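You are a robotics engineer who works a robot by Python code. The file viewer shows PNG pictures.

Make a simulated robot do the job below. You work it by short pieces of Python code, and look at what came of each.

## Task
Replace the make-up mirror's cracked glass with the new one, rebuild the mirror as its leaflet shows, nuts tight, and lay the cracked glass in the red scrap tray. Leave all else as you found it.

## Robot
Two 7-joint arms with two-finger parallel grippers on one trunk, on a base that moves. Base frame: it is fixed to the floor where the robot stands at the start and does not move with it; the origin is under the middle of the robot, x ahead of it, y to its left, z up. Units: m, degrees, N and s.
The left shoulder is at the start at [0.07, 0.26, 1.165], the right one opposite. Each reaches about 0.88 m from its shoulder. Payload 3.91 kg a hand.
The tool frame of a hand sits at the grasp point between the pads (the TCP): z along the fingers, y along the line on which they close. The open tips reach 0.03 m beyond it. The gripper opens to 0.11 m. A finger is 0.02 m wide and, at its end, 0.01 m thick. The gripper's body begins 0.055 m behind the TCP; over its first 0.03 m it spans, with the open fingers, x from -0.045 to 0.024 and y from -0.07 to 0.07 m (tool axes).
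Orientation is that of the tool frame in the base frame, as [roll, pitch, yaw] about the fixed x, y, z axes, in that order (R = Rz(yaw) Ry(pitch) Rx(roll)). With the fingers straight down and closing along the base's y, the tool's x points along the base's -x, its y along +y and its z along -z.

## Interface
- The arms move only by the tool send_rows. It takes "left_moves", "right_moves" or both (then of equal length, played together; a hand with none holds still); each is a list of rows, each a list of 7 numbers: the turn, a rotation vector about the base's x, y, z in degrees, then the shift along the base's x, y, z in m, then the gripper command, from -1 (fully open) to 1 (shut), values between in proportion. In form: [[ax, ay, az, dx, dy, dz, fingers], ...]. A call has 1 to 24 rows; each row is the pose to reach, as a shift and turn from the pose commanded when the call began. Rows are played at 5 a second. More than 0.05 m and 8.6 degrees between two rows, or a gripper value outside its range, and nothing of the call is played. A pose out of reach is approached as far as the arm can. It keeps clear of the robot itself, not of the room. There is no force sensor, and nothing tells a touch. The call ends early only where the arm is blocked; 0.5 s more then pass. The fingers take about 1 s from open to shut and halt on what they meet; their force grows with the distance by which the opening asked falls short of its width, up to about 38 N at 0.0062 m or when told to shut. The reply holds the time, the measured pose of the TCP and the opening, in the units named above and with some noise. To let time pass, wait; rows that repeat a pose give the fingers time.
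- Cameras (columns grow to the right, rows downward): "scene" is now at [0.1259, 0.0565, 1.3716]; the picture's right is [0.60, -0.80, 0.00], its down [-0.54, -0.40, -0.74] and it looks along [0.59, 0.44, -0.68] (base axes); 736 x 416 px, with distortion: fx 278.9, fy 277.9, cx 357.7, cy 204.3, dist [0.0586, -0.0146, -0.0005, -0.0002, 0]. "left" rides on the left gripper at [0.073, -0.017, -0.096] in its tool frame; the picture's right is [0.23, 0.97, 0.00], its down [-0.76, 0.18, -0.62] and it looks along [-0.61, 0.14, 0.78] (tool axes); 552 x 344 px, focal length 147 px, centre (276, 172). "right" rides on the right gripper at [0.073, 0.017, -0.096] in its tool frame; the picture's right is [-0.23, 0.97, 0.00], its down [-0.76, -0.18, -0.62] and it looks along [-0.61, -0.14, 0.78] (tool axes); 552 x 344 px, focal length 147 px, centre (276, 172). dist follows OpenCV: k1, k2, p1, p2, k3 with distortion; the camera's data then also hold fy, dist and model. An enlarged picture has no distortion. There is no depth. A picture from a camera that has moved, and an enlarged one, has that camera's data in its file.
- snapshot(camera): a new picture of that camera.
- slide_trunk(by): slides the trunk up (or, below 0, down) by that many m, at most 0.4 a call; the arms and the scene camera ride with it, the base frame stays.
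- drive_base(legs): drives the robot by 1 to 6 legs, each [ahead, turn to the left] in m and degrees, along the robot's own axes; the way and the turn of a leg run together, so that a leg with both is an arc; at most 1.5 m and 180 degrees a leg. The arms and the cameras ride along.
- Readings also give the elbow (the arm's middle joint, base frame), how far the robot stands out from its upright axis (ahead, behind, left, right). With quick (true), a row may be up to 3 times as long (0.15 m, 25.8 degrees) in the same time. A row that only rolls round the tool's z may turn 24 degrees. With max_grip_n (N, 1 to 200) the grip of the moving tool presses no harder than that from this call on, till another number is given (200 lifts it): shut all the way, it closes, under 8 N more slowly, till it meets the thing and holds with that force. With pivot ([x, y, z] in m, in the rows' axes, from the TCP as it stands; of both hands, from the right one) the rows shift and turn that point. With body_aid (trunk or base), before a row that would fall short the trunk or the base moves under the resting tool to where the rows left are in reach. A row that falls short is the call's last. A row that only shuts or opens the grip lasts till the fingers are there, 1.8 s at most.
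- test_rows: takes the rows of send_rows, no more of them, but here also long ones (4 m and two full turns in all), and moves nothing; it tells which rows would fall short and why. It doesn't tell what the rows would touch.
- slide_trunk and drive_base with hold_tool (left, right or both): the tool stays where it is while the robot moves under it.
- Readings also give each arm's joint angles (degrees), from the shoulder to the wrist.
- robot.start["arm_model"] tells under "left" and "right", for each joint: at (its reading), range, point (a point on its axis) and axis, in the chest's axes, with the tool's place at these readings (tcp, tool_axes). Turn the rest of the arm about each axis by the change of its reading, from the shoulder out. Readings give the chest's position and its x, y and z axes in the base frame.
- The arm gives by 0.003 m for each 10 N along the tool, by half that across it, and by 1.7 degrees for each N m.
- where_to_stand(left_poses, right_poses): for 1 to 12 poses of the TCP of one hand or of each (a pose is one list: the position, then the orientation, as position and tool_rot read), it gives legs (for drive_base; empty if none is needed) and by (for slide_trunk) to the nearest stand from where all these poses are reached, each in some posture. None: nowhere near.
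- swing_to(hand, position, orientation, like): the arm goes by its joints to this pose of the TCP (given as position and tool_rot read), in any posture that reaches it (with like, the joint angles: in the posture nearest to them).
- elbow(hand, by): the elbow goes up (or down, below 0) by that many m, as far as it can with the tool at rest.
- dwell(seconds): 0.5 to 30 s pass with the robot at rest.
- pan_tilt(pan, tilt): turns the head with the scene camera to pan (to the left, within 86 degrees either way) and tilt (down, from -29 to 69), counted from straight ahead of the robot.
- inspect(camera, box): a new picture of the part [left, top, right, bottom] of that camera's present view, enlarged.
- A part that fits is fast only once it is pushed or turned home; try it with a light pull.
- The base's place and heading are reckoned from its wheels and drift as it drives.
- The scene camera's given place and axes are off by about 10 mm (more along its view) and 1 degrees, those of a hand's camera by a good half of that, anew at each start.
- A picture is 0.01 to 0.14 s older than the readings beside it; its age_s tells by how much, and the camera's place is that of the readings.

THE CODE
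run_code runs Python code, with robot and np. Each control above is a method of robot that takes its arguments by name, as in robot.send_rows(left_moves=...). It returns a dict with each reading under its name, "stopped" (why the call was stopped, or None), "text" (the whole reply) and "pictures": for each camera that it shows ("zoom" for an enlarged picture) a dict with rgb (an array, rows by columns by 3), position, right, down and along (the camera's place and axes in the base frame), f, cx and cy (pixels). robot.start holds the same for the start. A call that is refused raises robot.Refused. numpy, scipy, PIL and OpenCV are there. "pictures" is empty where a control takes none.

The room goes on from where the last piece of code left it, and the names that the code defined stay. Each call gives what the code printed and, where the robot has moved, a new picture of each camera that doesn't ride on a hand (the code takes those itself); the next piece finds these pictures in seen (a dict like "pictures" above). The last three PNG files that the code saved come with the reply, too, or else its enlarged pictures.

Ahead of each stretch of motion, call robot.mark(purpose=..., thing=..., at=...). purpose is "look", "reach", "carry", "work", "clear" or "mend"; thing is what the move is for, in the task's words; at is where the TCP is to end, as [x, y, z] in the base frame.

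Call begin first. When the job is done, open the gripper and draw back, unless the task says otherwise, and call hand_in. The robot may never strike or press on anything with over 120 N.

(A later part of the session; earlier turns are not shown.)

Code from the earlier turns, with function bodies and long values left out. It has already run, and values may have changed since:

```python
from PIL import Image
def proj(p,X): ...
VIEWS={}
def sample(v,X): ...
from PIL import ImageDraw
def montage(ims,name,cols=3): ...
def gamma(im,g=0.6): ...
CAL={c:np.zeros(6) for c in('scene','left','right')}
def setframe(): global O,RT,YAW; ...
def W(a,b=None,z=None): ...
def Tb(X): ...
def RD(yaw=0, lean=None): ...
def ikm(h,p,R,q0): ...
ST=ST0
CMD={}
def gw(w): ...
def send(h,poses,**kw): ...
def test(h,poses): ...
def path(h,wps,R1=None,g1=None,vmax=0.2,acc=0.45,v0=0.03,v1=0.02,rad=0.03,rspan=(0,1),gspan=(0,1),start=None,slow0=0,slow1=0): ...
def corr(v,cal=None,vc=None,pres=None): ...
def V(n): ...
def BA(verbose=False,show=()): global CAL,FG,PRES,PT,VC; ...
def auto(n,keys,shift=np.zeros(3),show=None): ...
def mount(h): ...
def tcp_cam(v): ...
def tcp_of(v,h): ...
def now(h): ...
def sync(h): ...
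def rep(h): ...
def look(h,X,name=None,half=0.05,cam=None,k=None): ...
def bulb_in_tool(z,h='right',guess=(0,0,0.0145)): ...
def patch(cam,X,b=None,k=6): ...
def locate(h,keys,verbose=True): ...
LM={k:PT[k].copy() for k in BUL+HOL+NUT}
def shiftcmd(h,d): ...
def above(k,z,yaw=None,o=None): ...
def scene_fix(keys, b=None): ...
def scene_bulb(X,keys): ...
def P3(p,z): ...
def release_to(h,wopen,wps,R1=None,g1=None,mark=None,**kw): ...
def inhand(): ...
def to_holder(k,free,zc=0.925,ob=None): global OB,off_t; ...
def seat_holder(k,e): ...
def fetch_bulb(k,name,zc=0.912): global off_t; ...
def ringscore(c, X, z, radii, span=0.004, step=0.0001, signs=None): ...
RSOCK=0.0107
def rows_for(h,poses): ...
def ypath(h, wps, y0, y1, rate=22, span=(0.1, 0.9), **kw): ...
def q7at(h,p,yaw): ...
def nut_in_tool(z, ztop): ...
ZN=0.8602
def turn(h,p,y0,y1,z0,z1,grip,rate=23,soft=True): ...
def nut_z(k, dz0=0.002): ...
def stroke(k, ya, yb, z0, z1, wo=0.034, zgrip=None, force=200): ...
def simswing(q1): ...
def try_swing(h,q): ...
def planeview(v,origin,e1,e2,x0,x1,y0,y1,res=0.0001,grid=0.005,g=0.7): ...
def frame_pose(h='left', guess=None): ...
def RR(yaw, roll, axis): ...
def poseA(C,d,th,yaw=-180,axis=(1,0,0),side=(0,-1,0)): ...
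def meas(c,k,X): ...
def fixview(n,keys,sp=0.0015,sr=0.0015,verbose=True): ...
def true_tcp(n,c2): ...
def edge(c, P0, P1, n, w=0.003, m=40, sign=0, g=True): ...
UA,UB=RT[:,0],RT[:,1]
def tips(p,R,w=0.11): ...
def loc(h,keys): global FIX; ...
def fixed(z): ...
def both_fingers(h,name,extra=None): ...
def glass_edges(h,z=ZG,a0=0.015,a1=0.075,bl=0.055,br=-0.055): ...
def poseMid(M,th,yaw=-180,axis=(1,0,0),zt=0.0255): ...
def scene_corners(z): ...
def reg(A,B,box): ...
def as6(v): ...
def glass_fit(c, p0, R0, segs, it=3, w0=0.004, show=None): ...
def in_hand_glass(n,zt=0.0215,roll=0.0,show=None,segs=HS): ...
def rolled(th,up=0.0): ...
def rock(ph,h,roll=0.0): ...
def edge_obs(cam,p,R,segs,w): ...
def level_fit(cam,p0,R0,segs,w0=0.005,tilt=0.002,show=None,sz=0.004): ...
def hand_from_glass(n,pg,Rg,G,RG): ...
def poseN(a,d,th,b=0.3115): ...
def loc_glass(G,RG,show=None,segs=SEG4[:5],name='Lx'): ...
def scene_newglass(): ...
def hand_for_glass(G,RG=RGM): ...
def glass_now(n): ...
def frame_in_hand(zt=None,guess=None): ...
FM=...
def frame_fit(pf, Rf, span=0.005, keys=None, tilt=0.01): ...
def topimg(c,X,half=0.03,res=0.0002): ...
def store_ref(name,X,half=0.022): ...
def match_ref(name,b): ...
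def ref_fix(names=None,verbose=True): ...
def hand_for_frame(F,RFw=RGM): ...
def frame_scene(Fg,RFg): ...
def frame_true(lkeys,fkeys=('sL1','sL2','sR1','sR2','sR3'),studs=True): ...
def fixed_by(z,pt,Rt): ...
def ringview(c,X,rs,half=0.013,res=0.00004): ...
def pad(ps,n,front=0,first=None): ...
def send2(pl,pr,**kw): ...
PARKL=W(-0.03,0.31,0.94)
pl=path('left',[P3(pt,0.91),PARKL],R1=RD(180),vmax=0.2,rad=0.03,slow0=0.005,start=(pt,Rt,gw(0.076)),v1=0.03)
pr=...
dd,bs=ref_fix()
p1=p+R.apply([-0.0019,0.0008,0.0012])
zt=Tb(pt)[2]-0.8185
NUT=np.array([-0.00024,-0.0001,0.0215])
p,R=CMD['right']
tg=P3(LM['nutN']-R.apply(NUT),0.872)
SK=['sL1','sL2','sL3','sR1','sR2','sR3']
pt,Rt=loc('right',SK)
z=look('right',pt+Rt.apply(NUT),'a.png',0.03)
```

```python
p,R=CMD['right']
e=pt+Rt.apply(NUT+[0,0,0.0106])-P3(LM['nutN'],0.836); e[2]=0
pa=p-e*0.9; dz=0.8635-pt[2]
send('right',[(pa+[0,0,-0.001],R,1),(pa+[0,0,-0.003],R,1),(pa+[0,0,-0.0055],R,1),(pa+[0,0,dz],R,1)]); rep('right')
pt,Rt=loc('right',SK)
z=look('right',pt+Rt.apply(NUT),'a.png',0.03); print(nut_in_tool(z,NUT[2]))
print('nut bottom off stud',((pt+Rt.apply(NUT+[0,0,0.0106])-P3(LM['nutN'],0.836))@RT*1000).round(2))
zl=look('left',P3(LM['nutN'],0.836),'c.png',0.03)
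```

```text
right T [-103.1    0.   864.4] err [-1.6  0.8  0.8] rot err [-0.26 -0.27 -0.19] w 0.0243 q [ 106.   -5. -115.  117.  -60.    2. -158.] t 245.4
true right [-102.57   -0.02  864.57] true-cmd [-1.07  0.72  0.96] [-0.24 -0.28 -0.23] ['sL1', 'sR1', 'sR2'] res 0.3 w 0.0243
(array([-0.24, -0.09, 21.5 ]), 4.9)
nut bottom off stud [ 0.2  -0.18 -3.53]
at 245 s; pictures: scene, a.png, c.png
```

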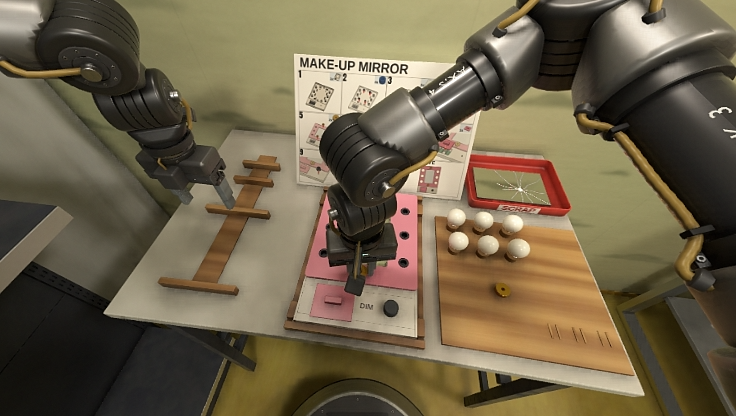

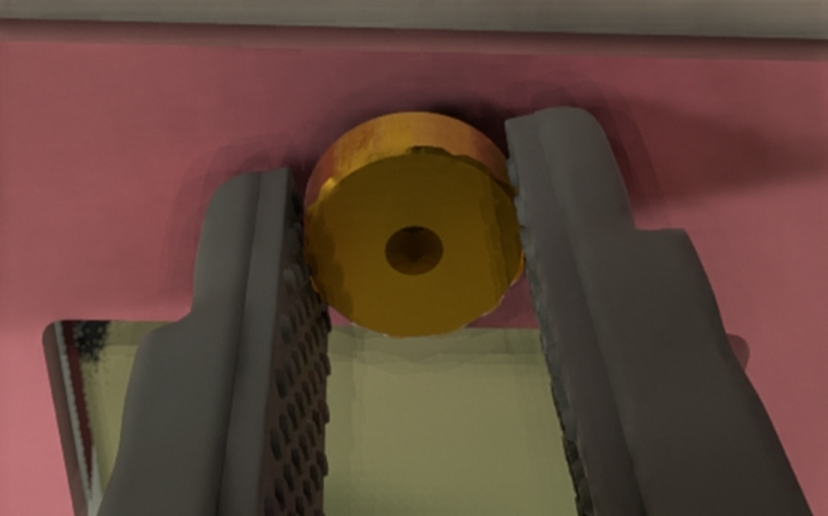

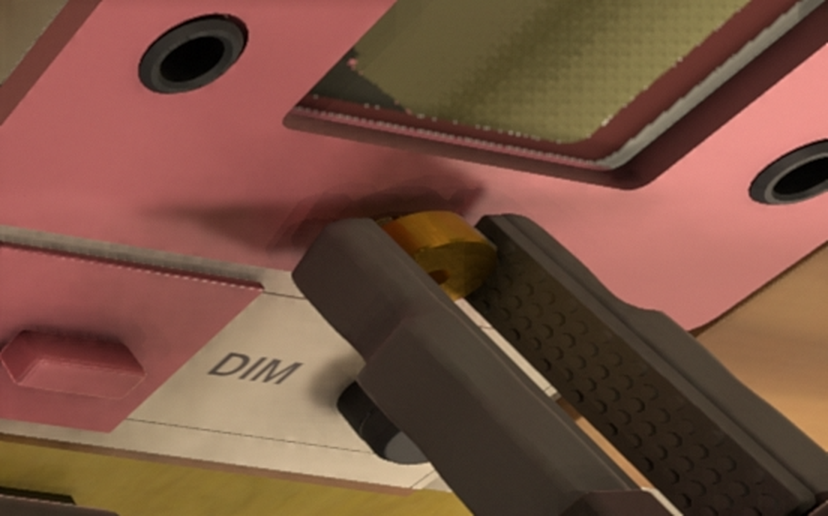

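```python
z=look('right',pt+Rt.apply(NUT),None,0.03); c=corr(z); p,R=tcp_cam(z); w=ST['right_gripper_width']/2
im=gamma(Image.fromarray(z['rgb']),0.6).resize((1656,1032),Image.LANCZOS); dr=ImageDraw.Draw(im)
for y in(-w,w):
    pts=[(0.01,y,0.0),(0.01,y,0.03),(-0.01,y,0.03),(-0.01,y,0.0)]
    dr.line([tuple(proj(c,p+R@np.array(x))[0]*3) for x in pts],fill='cyan')
im.save('a.png'); print(CAL)
```

```text
{'scene': array([-0.0009,  0.0048,  0.0055,  0.0143, -0.0009, -0.0042]), 'left': array([ 0.0004, -0.0027, -0.0085, -0.0027,  0.0086,  0.0119]), 'right': array([-0.0067, -0.0007,  0.007 ,  0.0056, -0.001 ,  0.0035])}
at 245 s; pictures: a.png
```

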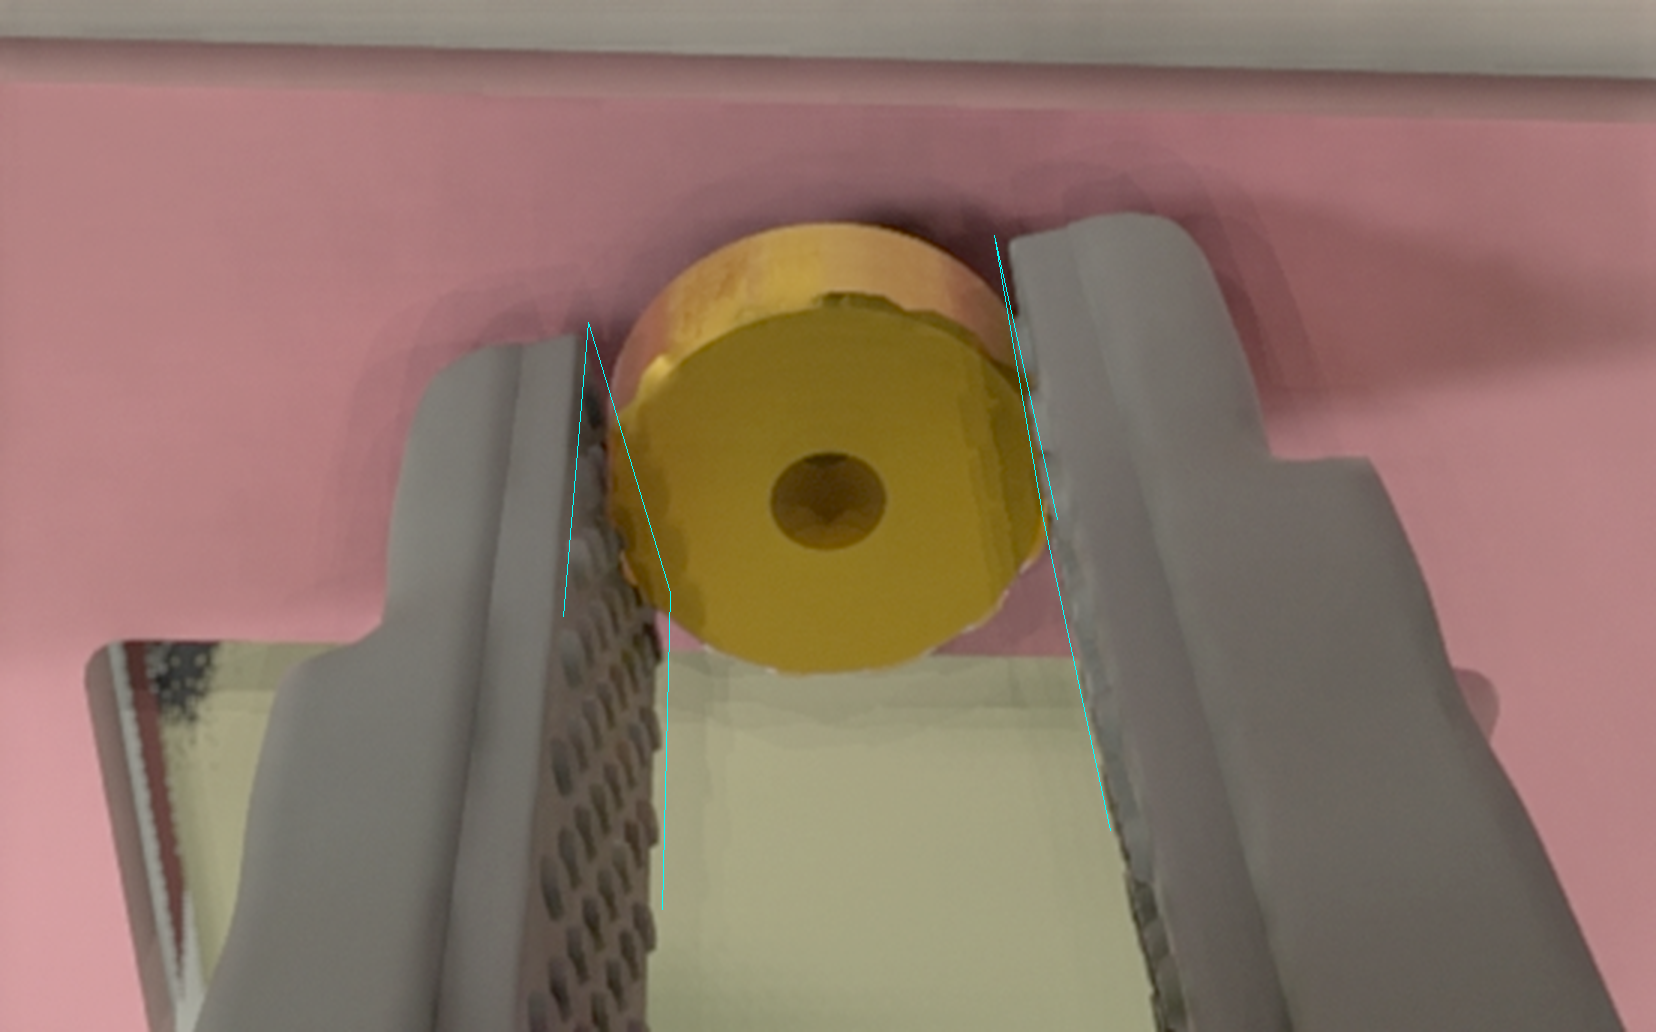

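```python
pc,R=CMD['right']; AX=pc*0.7+P3(LM['nutN'],pc[2])*0.3
robot.mark(purpose='work',thing='nut',at=P3(LM['nutN'],ZN).tolist())
send('right',turn('right',AX,15,-305,pc[2],pc[2]-0.0011,1,rate=24),quick=True); rep('right')
def nutcheck(k,name='a.png'):
    pt,Rt=loc('right',SK)
    z=look('right',pt+Rt.apply(NUT),name,0.03); print('in tool',nut_in_tool(z,NUT[2]))
    print('nut top (if not slipped)',((pt+Rt.apply(NUT)-LM[k])@RT*1000).round(2)); return pt,Rt,z
pt,Rt,z=nutcheck('nutN')
zl=look('left',P3(LM['nutN'],0.836),'c.png',0.03)
```

```text
right T [-102.1    0.1  863.6] err [-0.4  0.6  1. ] rot err [ 0.32 -0.5  -0.42] w 0.0243 q [  98.   -2. -107.  116.  -70.   -1.  161.] t 248.9
true right [-102.39   -0.04  863.09] true-cmd [-0.63  0.48  0.59] [ 0.32 -0.48 -0.42] ['sR1', 'sR2', 'sR3'] res 0.7 w 0.0243
in tool (array([-0.19, -0.1 , 21.51]), 4.4)
nut top (if not slipped) [0.37 0.23 2.84]
at 249 s; pictures: scene, a.png, c.png
```

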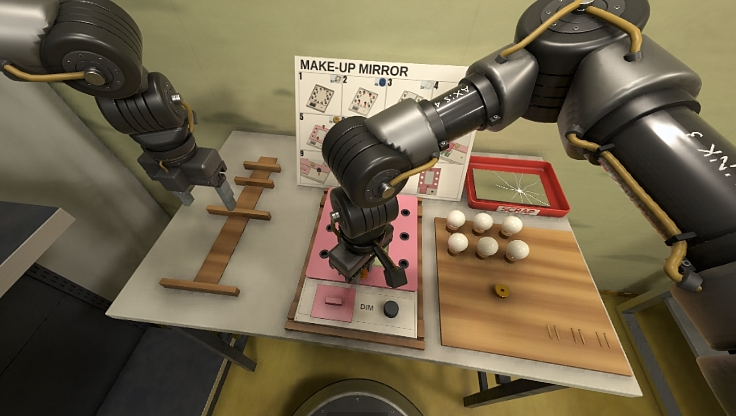

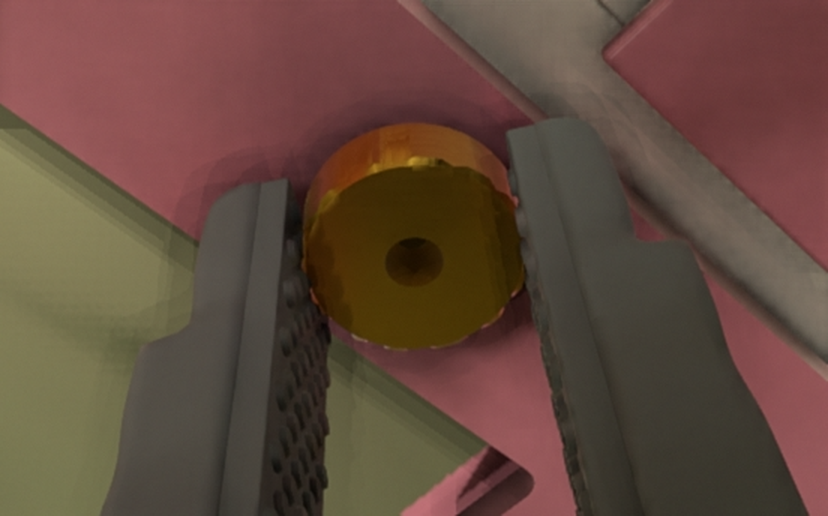

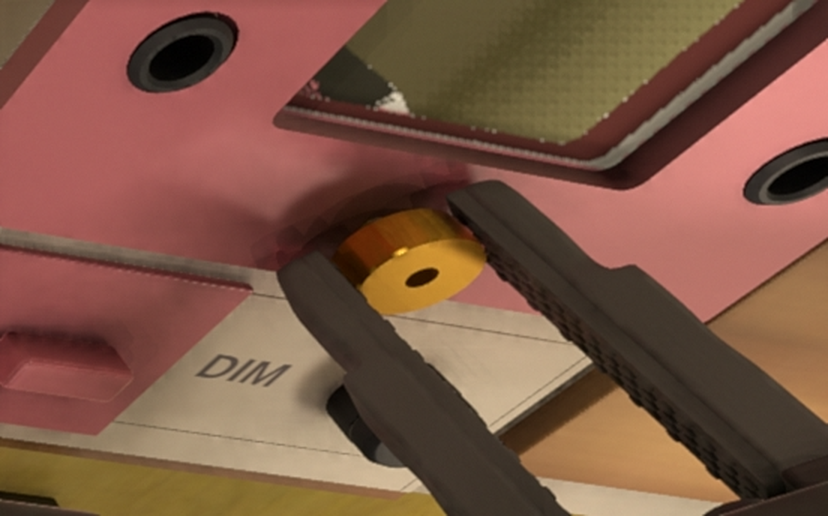

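```python
def nut_h(k,pt,Rt,hg):
    # height of the nut's top above its seated place: the ray through its hole meets the stud's axis
    X=LM[k]+[0,0,hg]; c=fixed_by(patch('right',X),pt,Rt); Y,q=ringscore(c,X,X[2],[(0.00335,0)],span=0.004)
    o=c['position']; dv=Y-o; t=((LM[k]-o)[:2]@dv[:2])/(dv[:2]@dv[:2]); P=o+t*dv
    print('nut above seat (mm)',round((P[2]-LM[k][2])*1000,2),'miss',round(np.linalg.norm((P-LM[k])[:2])*1000,2),'q',round(q*100,1)); return P[2]-LM[k][2]
def windback(ax,yb,ya,z0,wo=0.034):
    pc,R=CMD['right']
    send('right',[(pc,R,gw(wo))]+turn('right',ax,yb,ya,pc[2],z0,gw(wo),rate=25,soft=False),quick=True)
    send('right',[(P3(ax,z0),RD(ya),1)],max_grip_n=200)
h0=nut_h('nutN',pt,Rt,0.003)
windback(AX,-305,15,0.8626); rep('right')
pt,Rt=loc('right',SK); h=nut_h('nutN',pt,Rt,0.003)
send('right',turn('right',AX,15,-305,0.8626,0.8615,1,rate=24),quick=True); rep('right')
pt,Rt=loc('right',SK); h=nut_h('nutN',pt,Rt,0.002)
z=look('right',pt+Rt.apply(NUT),'a.png',0.03); zl=look('left',P3(LM['nutN'],0.836),'c.png',0.03)
```

```text
nut above seat (mm) 3.51 miss 0.12 q 4.3
right T [-103.2    1.1  861.7] err [-1.5  1.7 -0.9] rot err [-0.24 -0.47 -0.02] w 0.0246 q [ 114.  -10. -126.  118.  -45.    4. -155.] t 253.3
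true right [-103.11   -0.08  862.63] true-cmd [-1.35  0.44  0.03] [-0.26 -0.48 -0.01] ['sL1', 'sR1', 'sR2'] res 0.2 w 0.0246
nut above seat (mm) 3.71 miss 0.05 q 4.9
right T [-102.7   -0.1  861.8] err [-0.9  0.4  0.3] rot err [ 0.15 -0.55 -0.11] w 0.0246 q [  99.   -3. -107.  117.  -71.   -0.  161.] t 257.3
true right [-102.59   -0.43  861.3 ] true-cmd [-0.84  0.09 -0.2 ] [ 0.15 -0.52 -0.1 ] ['sR1', 'sR2', 'sR3'] res 0.8 w 0.0246
nut above seat (mm) 2.9 miss 0.21 q 4.2
at 257 s; pictures: scene, a.png, c.png
```

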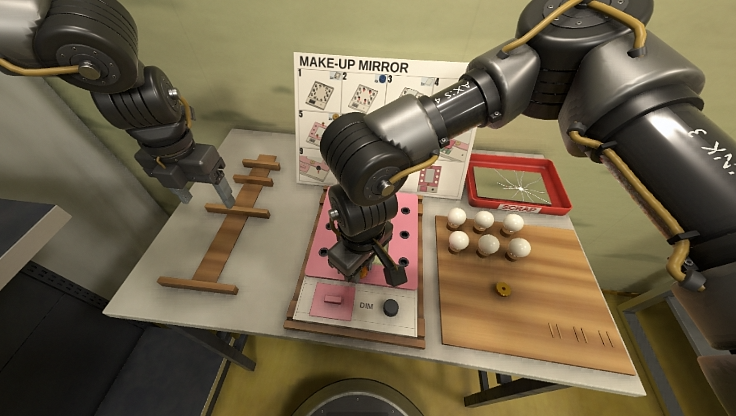

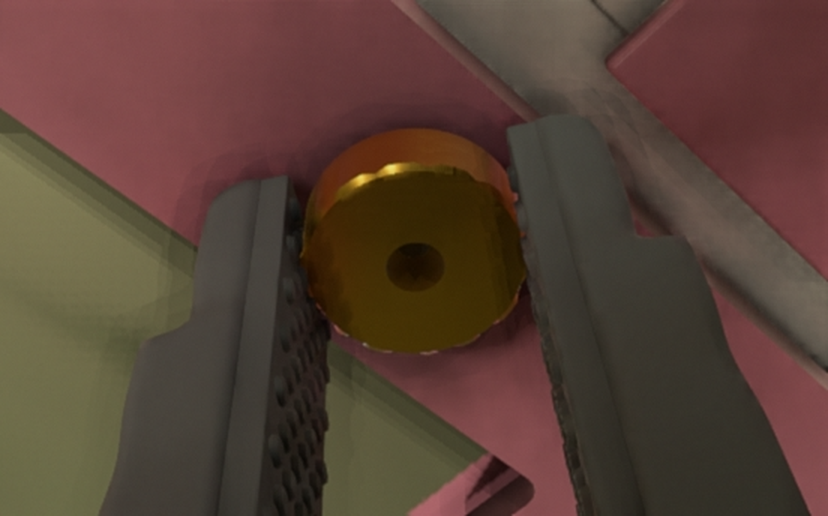

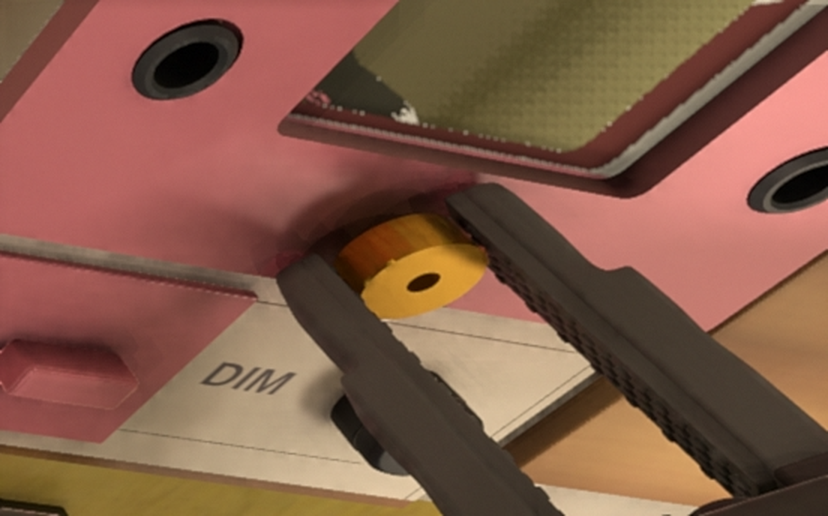

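```python
for hh in (0.0028,0.0019):
    z0=ZN+hh-0.0002
    windback(AX,-305,15,z0)
    pt,Rt=loc('right',SK); h=nut_h('nutN',pt,Rt,hh)
    r=send('right',turn('right',AX,15,-305,z0,z0-0.0009,1,rate=24),quick=True); rep('right')
    pt,Rt=loc('right',SK); h=nut_h('nutN',pt,Rt,hh-0.0009)
    if r.get('stopped'): break
z=look('right',pt+Rt.apply(NUT),'a.png',0.03); zl=look('left',P3(LM['nutN'],0.836),'c.png',0.03)
```

```text
true right [-104.04   -0.13  864.72] true-cmd [-2.29  0.39  1.92] [-0.28 -0.65 -0.3 ] ['sL1', 'sR1', 'sR2'] res 0.2 w 0.0248
nut above seat (mm) 2.76 miss 0.07 q 4.9
right T [-102.5    0.4  863.3] err [-0.7  1.   1.4] rot err [ 0.01 -0.5  -0.23] w 0.0248 q [  99.   -2. -106.  117.  -71.    0.  161.] t 265.8
true right [-102.77   -1.05  863.14] true-cmd [-1.01 -0.53  1.24] [ 0.01 -0.46 -0.07] ['sR1', 'sR2', 'sR3'] res 1.1 w 0.0248
nut above seat (mm) 1.93 miss 0.38 q 4.4
true right [-103.22   -0.15  862.52] true-cmd [-1.46  0.37  0.62] [-0.01 -0.62 -0.07] ['sL1', 'sR1', 'sR2'] res 0.5 w 0.0243
nut above seat (mm) 1.8 miss 0.02 q 4.9
right T [-103.9    0.   860.6] err [-2.2  0.6 -0.4] rot err [ 0.15 -0.39 -0.23] w 0.0243 q [  98.   -2. -106.  116.  -72.   -0.  160.] t 273.6
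true right [-102.69   -0.33  861.3 ] true-cmd [-0.93  0.19  0.3 ] [ 0.15 -0.37 -0.22] ['sR1', 'sR2', 'sR3'] res 0.8 w 0.0243
nut above seat (mm) 1.1 miss 0.02 q 4.4
at 274 s; pictures: scene, a.png, c.png
```

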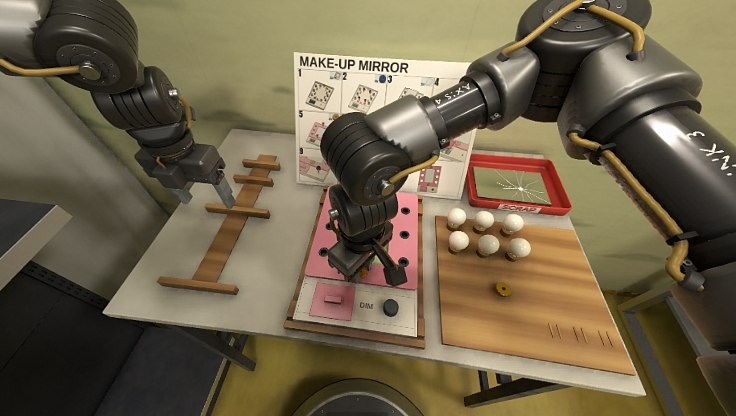

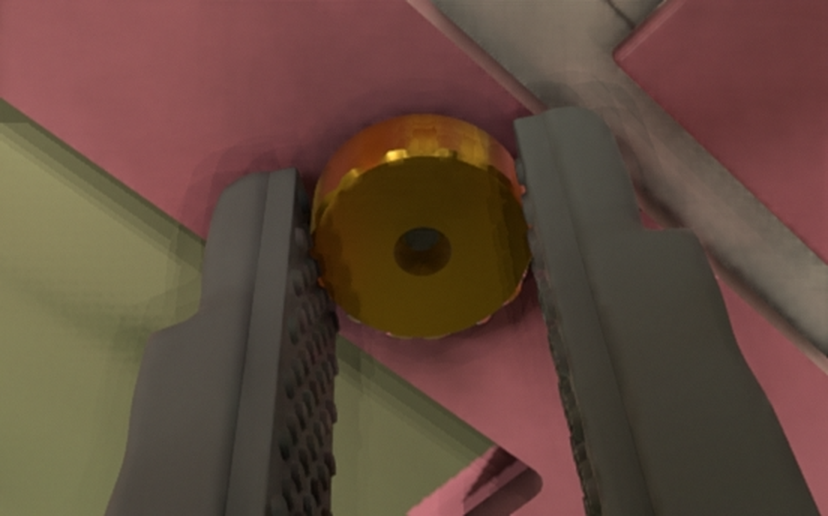

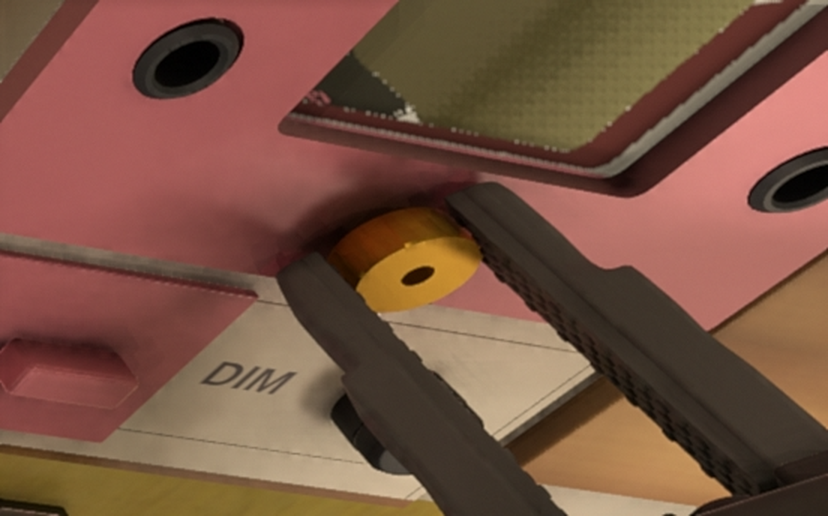

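```python
def nut_top(k,h):
    # top view of the nut in the tool's axes
    pt,Rt=loc('right',SK); X=LM[k]+[0,0,h]; c=fixed_by(patch('right',X),pt,Rt); Y,q=ringscore(c,X,X[2],[(0.00335,0)],span=0.004)
    hh=nut_h(k,pt,Rt,h)
    ex=Rt.apply([1,0,0]); ey=Rt.apply([0,1,0])
    im=planeview(c,Y,ey,ex,-0.016,0.016,-0.016,0.016,res=0.00006,grid=0.004,g=0.55)
    th=np.radians(np.arange(0,360,0.5)); rr=np.arange(0.010,0.0145,0.00005)
    P=Y+rr[:,None,None]*(np.cos(th)[None,:,None]*ex+np.sin(th)[None,:,None]*ey)
    er=np.degrees((Rt*CMD['right'][1].inv()).as_rotvec()[2])
    return im,gamma(Image.fromarray(sample(c,P)),0.55).resize((1440,180)),hh,er
z0=ZN+0.001-0.0004
windback(AX,-305,15,z0)
A=nut_top('nutN',0.001)
r=send('right',turn('right',AX,15,-305,z0,z0-0.0009,1,rate=24),quick=True); rep('right')
B=nut_top('nutN',0.0002)
montage([A[0],B[0]],'a.png',2); montage([A[1],B[1]],'b.png',1)
```

```text
true right [-102.91    0.06  861.74] true-cmd [-1.15  0.58  0.94] [-0.11 -0.66 -0.03] ['sL1', 'sR1', 'sR2'] res 0.5 w 0.0245
nut above seat (mm) 0.82 miss 0.11 q 4.8
right T [-102.9    0.4  860. ] err [-1.1  0.9  0.1] rot err [ 0.4  -0.71  0.38] w 0.0247 q [  99.   -2. -106.  117.  -71.   -0.  160.] t 281.5
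true right [-102.65   -0.52  860.24] true-cmd [-0.9  -0.    0.34] [ 0.4  -0.67  0.56] ['sR1', 'sR2', 'sR3'] res 1.3 w 0.0247
nut above seat (mm) 0.56 miss 0.16 q 4.3
at 282 s; pictures: scene, a.png, b.png
```

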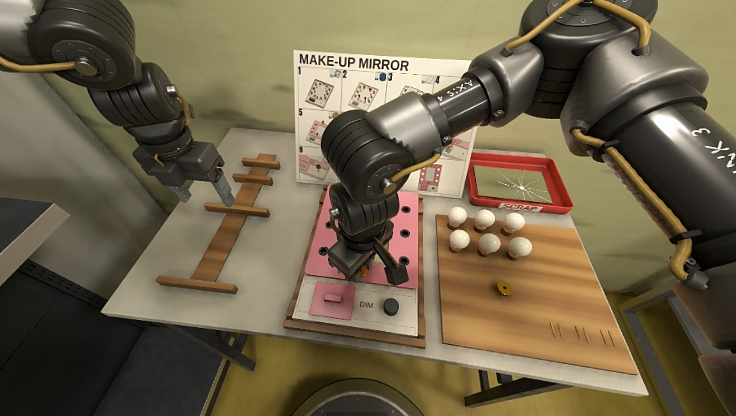

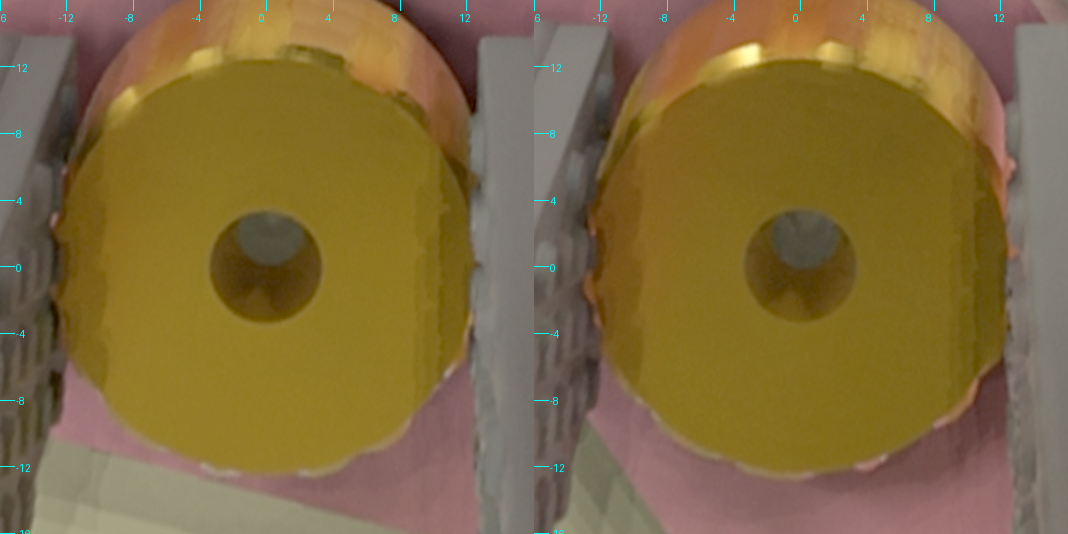

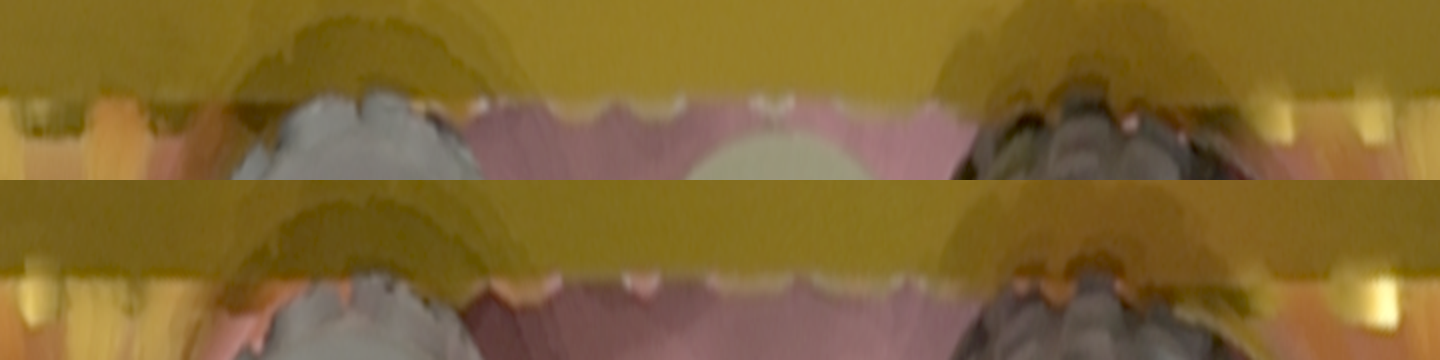

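```python
ims=[]
def stud_depth(c,k,label):
    X=LM[k]; Y,q=ringscore(c,X,X[2],[(0.00335,0)],span=0.004)
    dv=(c['position']-Y); hd=dv.copy(); hd[2]=0; n=np.linalg.norm(hd); ex=hd/n; ey=np.cross(ex,[0,0,1.])
    im=planeview(c,Y,ey,ex,-0.005,0.005,-0.005,0.005,res=0.000025,grid=0.001,g=0.5); ImageDraw.Draw(im).text((60,380),'%s slope %.2f'%(label,dv[2]/n),fill='white')
    return im
for n in VIEWS:
    v=VIEWS[n]
    if v['cam']=='scene' or 'st' not in v: continue
    c=V(n); X=LM['nutN']; dist=np.linalg.norm(X-c['position'])
    for k in('nutN','nutF'):
        X=LM[k]; dist=np.linalg.norm(X-c['position']); uv=proj(c,X)[0]
        if dist<0.3 and v['st']['time_s']<150: print(n,k,round(dist,3),uv.round(),v['st']['time_s']); ims.append(stud_depth(c,k,n+k))
ims.append(stud_depth(corr(patch('right',LM['nutN'])),'nutN','now'))
montage(ims,'a.png',4)
zl=look('left',P3(LM['nutN'],0.832),'c.png',0.02)
```

```text
R4 nutN 0.178 [1202.  126.] 13.0
R4 nutF 0.279 [1693.  571.] 13.0
R5 nutN 0.21 [-300.  313.] 118.5
R5 nutF 0.246 [2919. 3577.] 118.5
at 282 s; pictures: a.png, c.png
```

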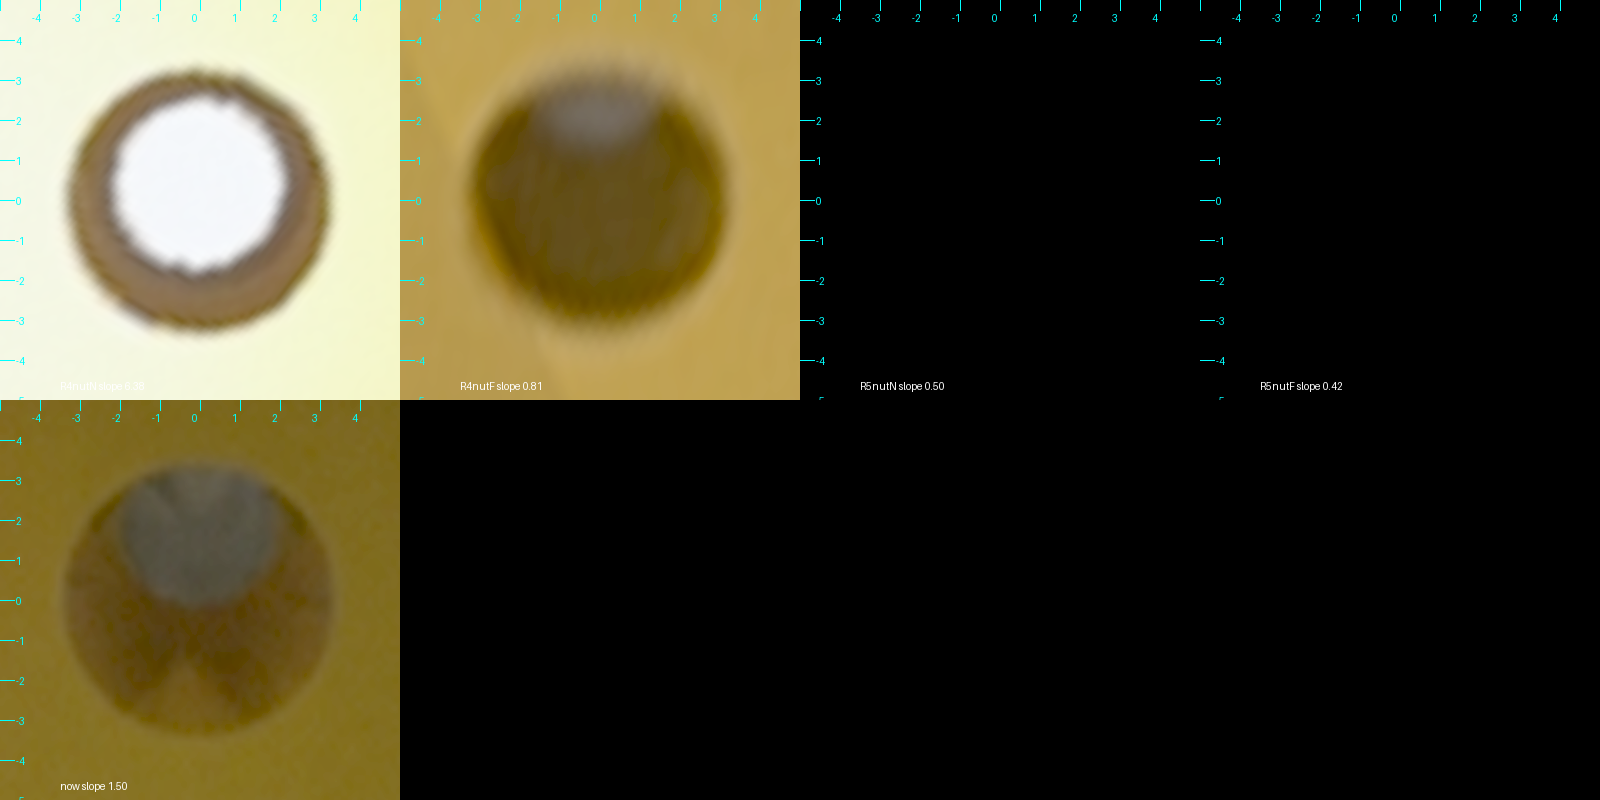

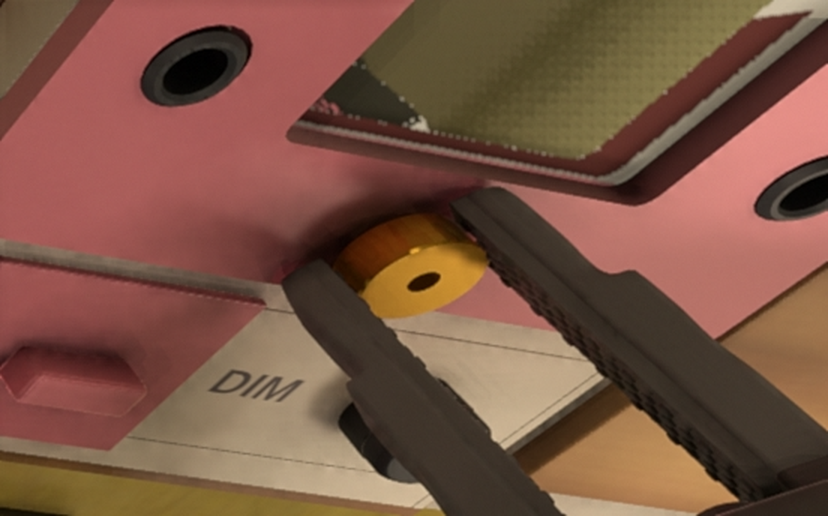

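```python
z0=ZN-0.0006
windback(AX,-305,-255,z0)
A=nut_top('nutN',0.0002); a1=stud_depth(corr(patch('right',LM['nutN'])),'nutN','before')
r=send('right',turn('right',AX,-255,-300,z0,z0-0.0001,1,rate=15)); rep('right')
B=nut_top('nutN',0.0002); a2=stud_depth(corr(patch('right',LM['nutN'])),'nutN','after')
print('twist',A[3],B[3])
montage([A[0],B[0],a1,a2],'a.png',2); montage([A[1],B[1]],'b.png',1)
```

```text
true right [-102.92   -0.04  859.77] true-cmd [-1.16  0.48  0.17] [ 0.35 -0.14  0.07] ['sL2', 'sL3', 'sR1', 'sR2'] res 1.1 w 0.0246
nut above seat (mm) 1.09 miss 0.45 q 3.8
right T [-102.1    0.5  859.7] err [-0.4  1.   0.2] rot err [ 0.34 -0.46  0.2 ] w 0.024 q [  98.   -2. -107.  116.  -71.   -1.  155.] t 284.7
true right [-102.32   -0.05  859.67] true-cmd [-0.56  0.47  0.17] [ 0.34 -0.42  0.46] ['sR1', 'sR2', 'sR3'] res 1.0 w 0.024
nut above seat (mm) 0.49 miss 0.09 q 4.3
twist 0.07459341090485427 0.4579651455839641
at 285 s; pictures: scene, a.png, b.png
```

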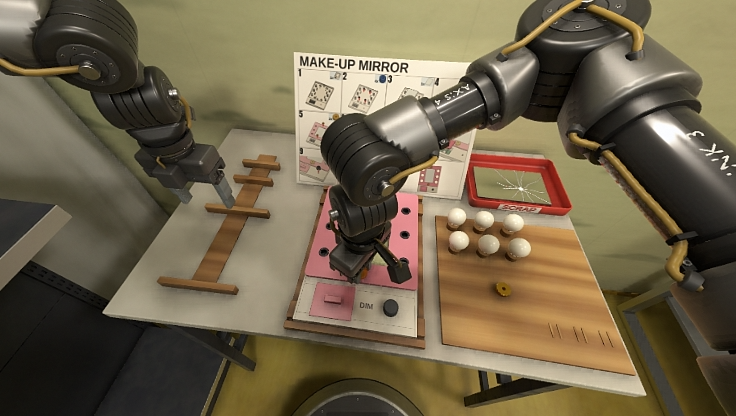

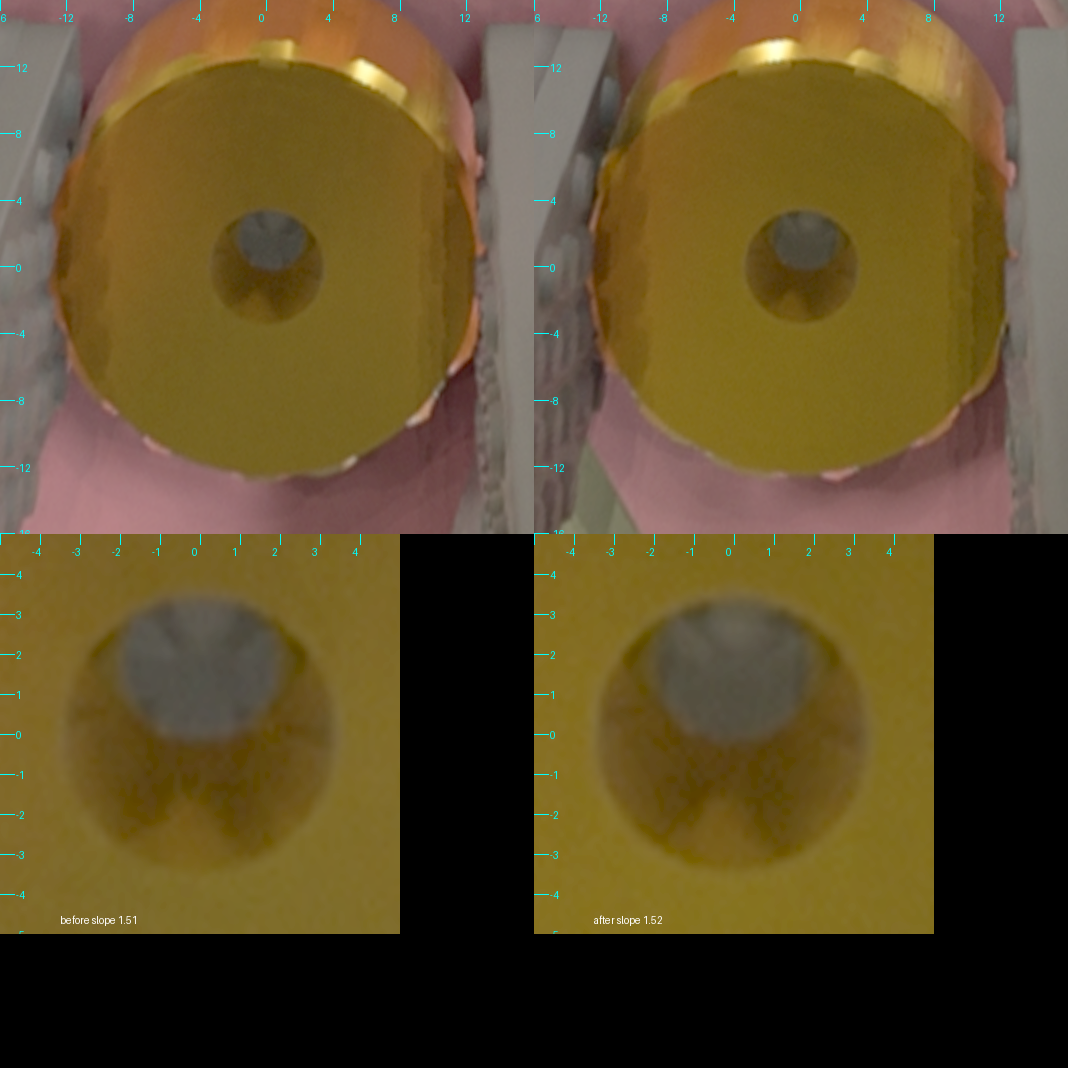

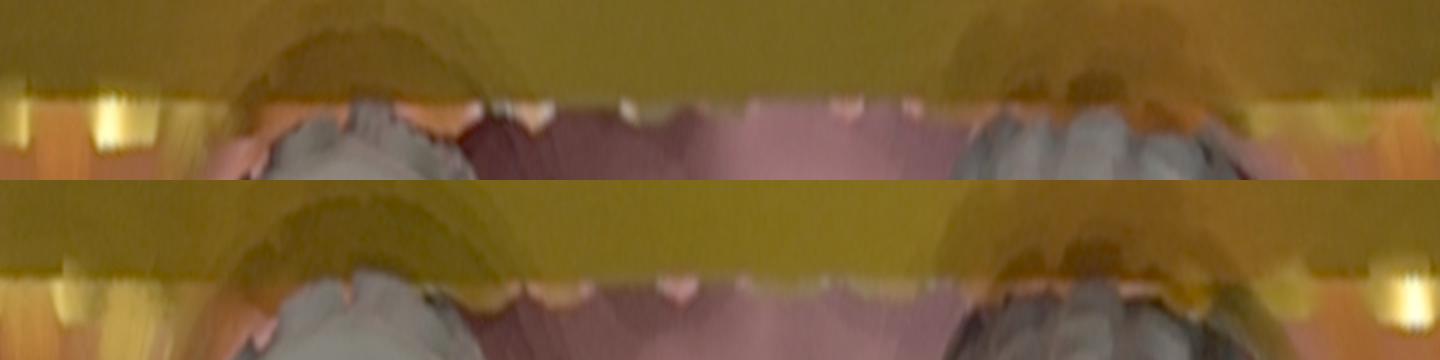

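```python
pc,R=CMD['right']
tg=P3(LM['nBF']+UA*0.0015+UB*0.0006,0.8410)
pr=ypath('right',[P3(pc,0.90),P3(tg,0.90),tg],-300,-20,rate=24,span=(0.08,0.9),g1=gw(0.04),gspan=(0,0.5),rad=[0.025,0.035],vmax=0.2,v0=0.04,v1=0.025,start=(pc,R,gw(0.036)))
print(len(pr),[(Tb(p[0])*1000).round(0).tolist() for p in pr]); t=test('right',pr); print(t)
if t.startswith('every'):
    robot.mark(purpose='clear',thing='nut',at=P3(pc,0.89).tolist())
    send('right',[(pc,R,gw(0.036))])
    robot.mark(purpose='reach',thing='nut',at=tg.tolist())
    send('right',pr,quick=True); rep('right')
    z=look('right',LM['nBF'],'a.png',0.03)
    pt,Rt=loc('right',['nBF','bH00','bH01','bH02','sR1','sR2'])
    nt=nut_in_tool(z,Tb(pt)[2]-0.8185); print(nt)
    zl=look('left',P3(LM['nutN'],0.832),'c.png',0.02)
```

```text
18 [[-102.0, -1.0, 875.0], [-101.0, -7.0, 894.0], [-101.0, -25.0, 900.0], [-100.0, -45.0, 900.0], [-99.0, -65.0, 900.0], [-98.0, -85.0, 900.0], [-97.0, -105.0, 900.0], [-96.0, -125.0, 900.0], [-95.0, -146.0, 900.0], [-94.0, -166.0, 900.0], [-93.0, -186.0, 900.0], [-92.0, -206.0, 900.0], [-91.0, -226.0, 900.0], [-90.0, -246.0, 900.0], [-89.0, -264.0, 892.0], [-89.0, -273.0, 874.0], [-89.0, -274.0, 854.0], [-89.0, -274.0, 841.0]]
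every row is in reach
right T [ -90.5 -272.   840.1] err [-1.8  1.5 -0.9] rot err [-0.51 -0.3  -0.42] w 0.0398 q [ 104.   39. -127.  140.  -64.  -13. -148.] t 289.6
true right [ -90.12 -273.87  840.79] true-cmd [-1.42 -0.37 -0.21] [-0.51 -0.3  -0.42] ['nBF'] res 0.1 w 0.0398
(array([ 0.15, -0.06, 22.29]), 4.5)
at 290 s; pictures: scene, a.png, c.png
```

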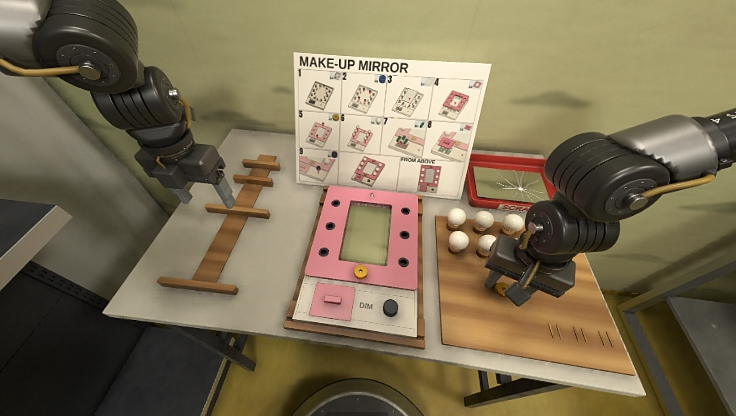

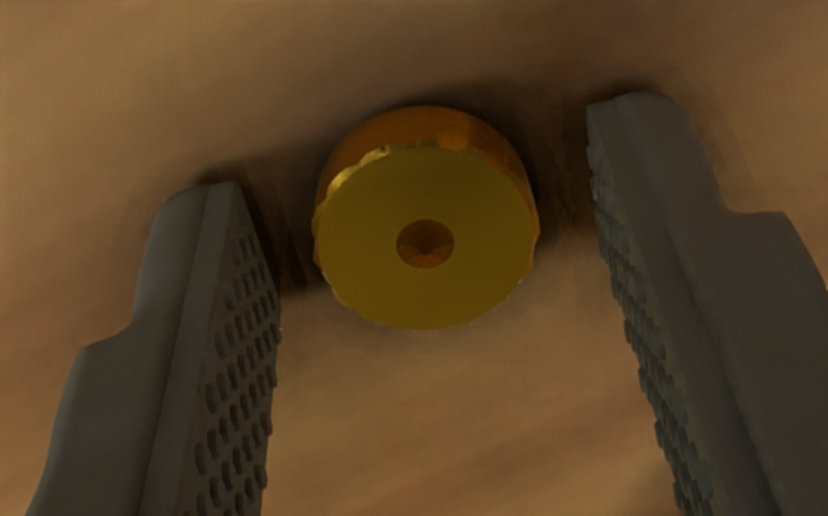

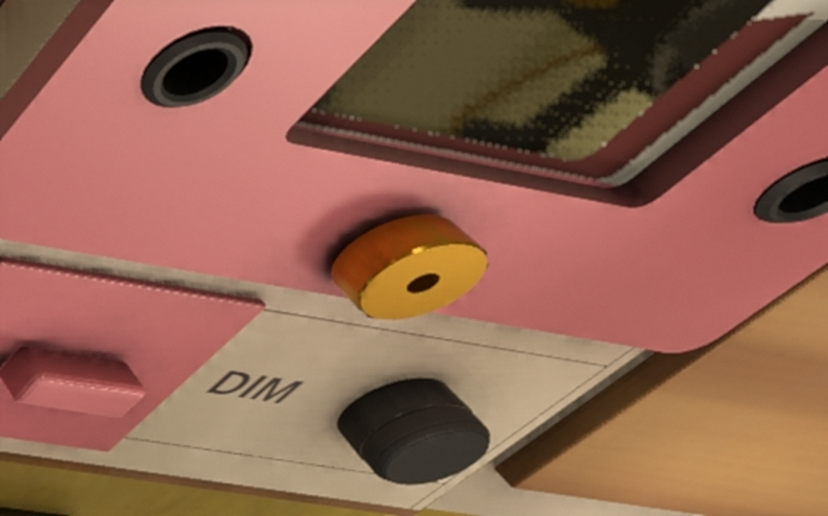

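```python
p,R=CMD['right']; p1=p+R.apply([0.0,0,0.0006])
send('right',[(p1,R,gw(0.032)),(p1,R,1)],max_grip_n=200); rep('right')
z=look('right',LM['nBF'],None,0.03)
pt,Rt=loc('right',['nBF','bH00','bH01','bH02','sR1','sR2'])
nt,q=nut_in_tool(z,Tb(pt)[2]-0.8185); print(nt,q); NUT=nt/1000
if 0.0235<ST['right_gripper_width']<0.0255:
    tg=P3(LM['nutF']-R.apply(NUT)+UA*0.0008-UB*0.0005,0.872)
    robot.mark(purpose='carry',thing='nut',at=P3(tg,ZN+0.0043).tolist())
    ps=path('right',[P3(p1,0.922),P3(0.35*p1+0.65*tg,0.922),P3(tg,0.90),tg],vmax=0.22,rad=[0.03,0.05,0.02],v0=0.04,v1=0.015)
    print([(Tb(p[0])*1000).round(0).tolist() for p in ps])
    send('right',ps); rep('right')
    pt,Rt=loc('right',SK)
    z=look('right',pt+Rt.apply(NUT),'a.png',0.03); print(nut_in_tool(z,NUT[2]))
    print('nut bottom off stud',((pt+Rt.apply(NUT+[0,0,0.0106])-P3(LM['nutF'],0.836))@RT*1000).round(2))
    zl=look('left',P3(LM['nutF'],0.836),'c.png',0.03)
```

```text
right T [ -90.6 -272.7  841.4] err [-1.9  0.8  1. ] rot err [-0.65 -0.2  -0.33] w 0.0247 q [ 104.   39. -127.  140.  -64.  -13. -148.] t 290.5
true right [ -90.55 -273.54  841.71] true-cmd [-1.85 -0.04  1.31] [-0.65 -0.2  -0.33] ['nBF'] res 0.0 w 0.0247
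[-0.36 -0.13 23.21] 4.5
[[-89.0, -274.0, 857.0], [-89.0, -274.0, 890.0], [-76.0, -256.0, 921.0], [-52.0, -221.0, 922.0], [-28.0, -186.0, 922.0], [-3.0, -152.0, 922.0], [21.0, -117.0, 921.0], [46.0, -82.0, 918.0], [70.0, -48.0, 911.0], [93.0, -14.0, 903.0], [103.0, -0.0, 883.0], [103.0, -0.0, 872.0]]
right T [101.1   1.5 872.1] err [-1.8  1.8  0.1] rot err [-0.58 -0.2  -0.36] w 0.0247 q [ 105.   -4. -125.   75.  -59.   23. -161.] t 293.3
true right [101.36   1.77 873.06] true-cmd [-1.5   2.02  1.06] [-0.54 -0.25 -0.04] ['sL3', 'sR1', 'sR2', 'sR3'] res 1.2 w 0.0247
(array([-0.36, -0.13, 23.21]), 4.7)
nut bottom off stud [-0.56  1.2   3.26]
at 293 s; pictures: scene, a.png, c.png
```

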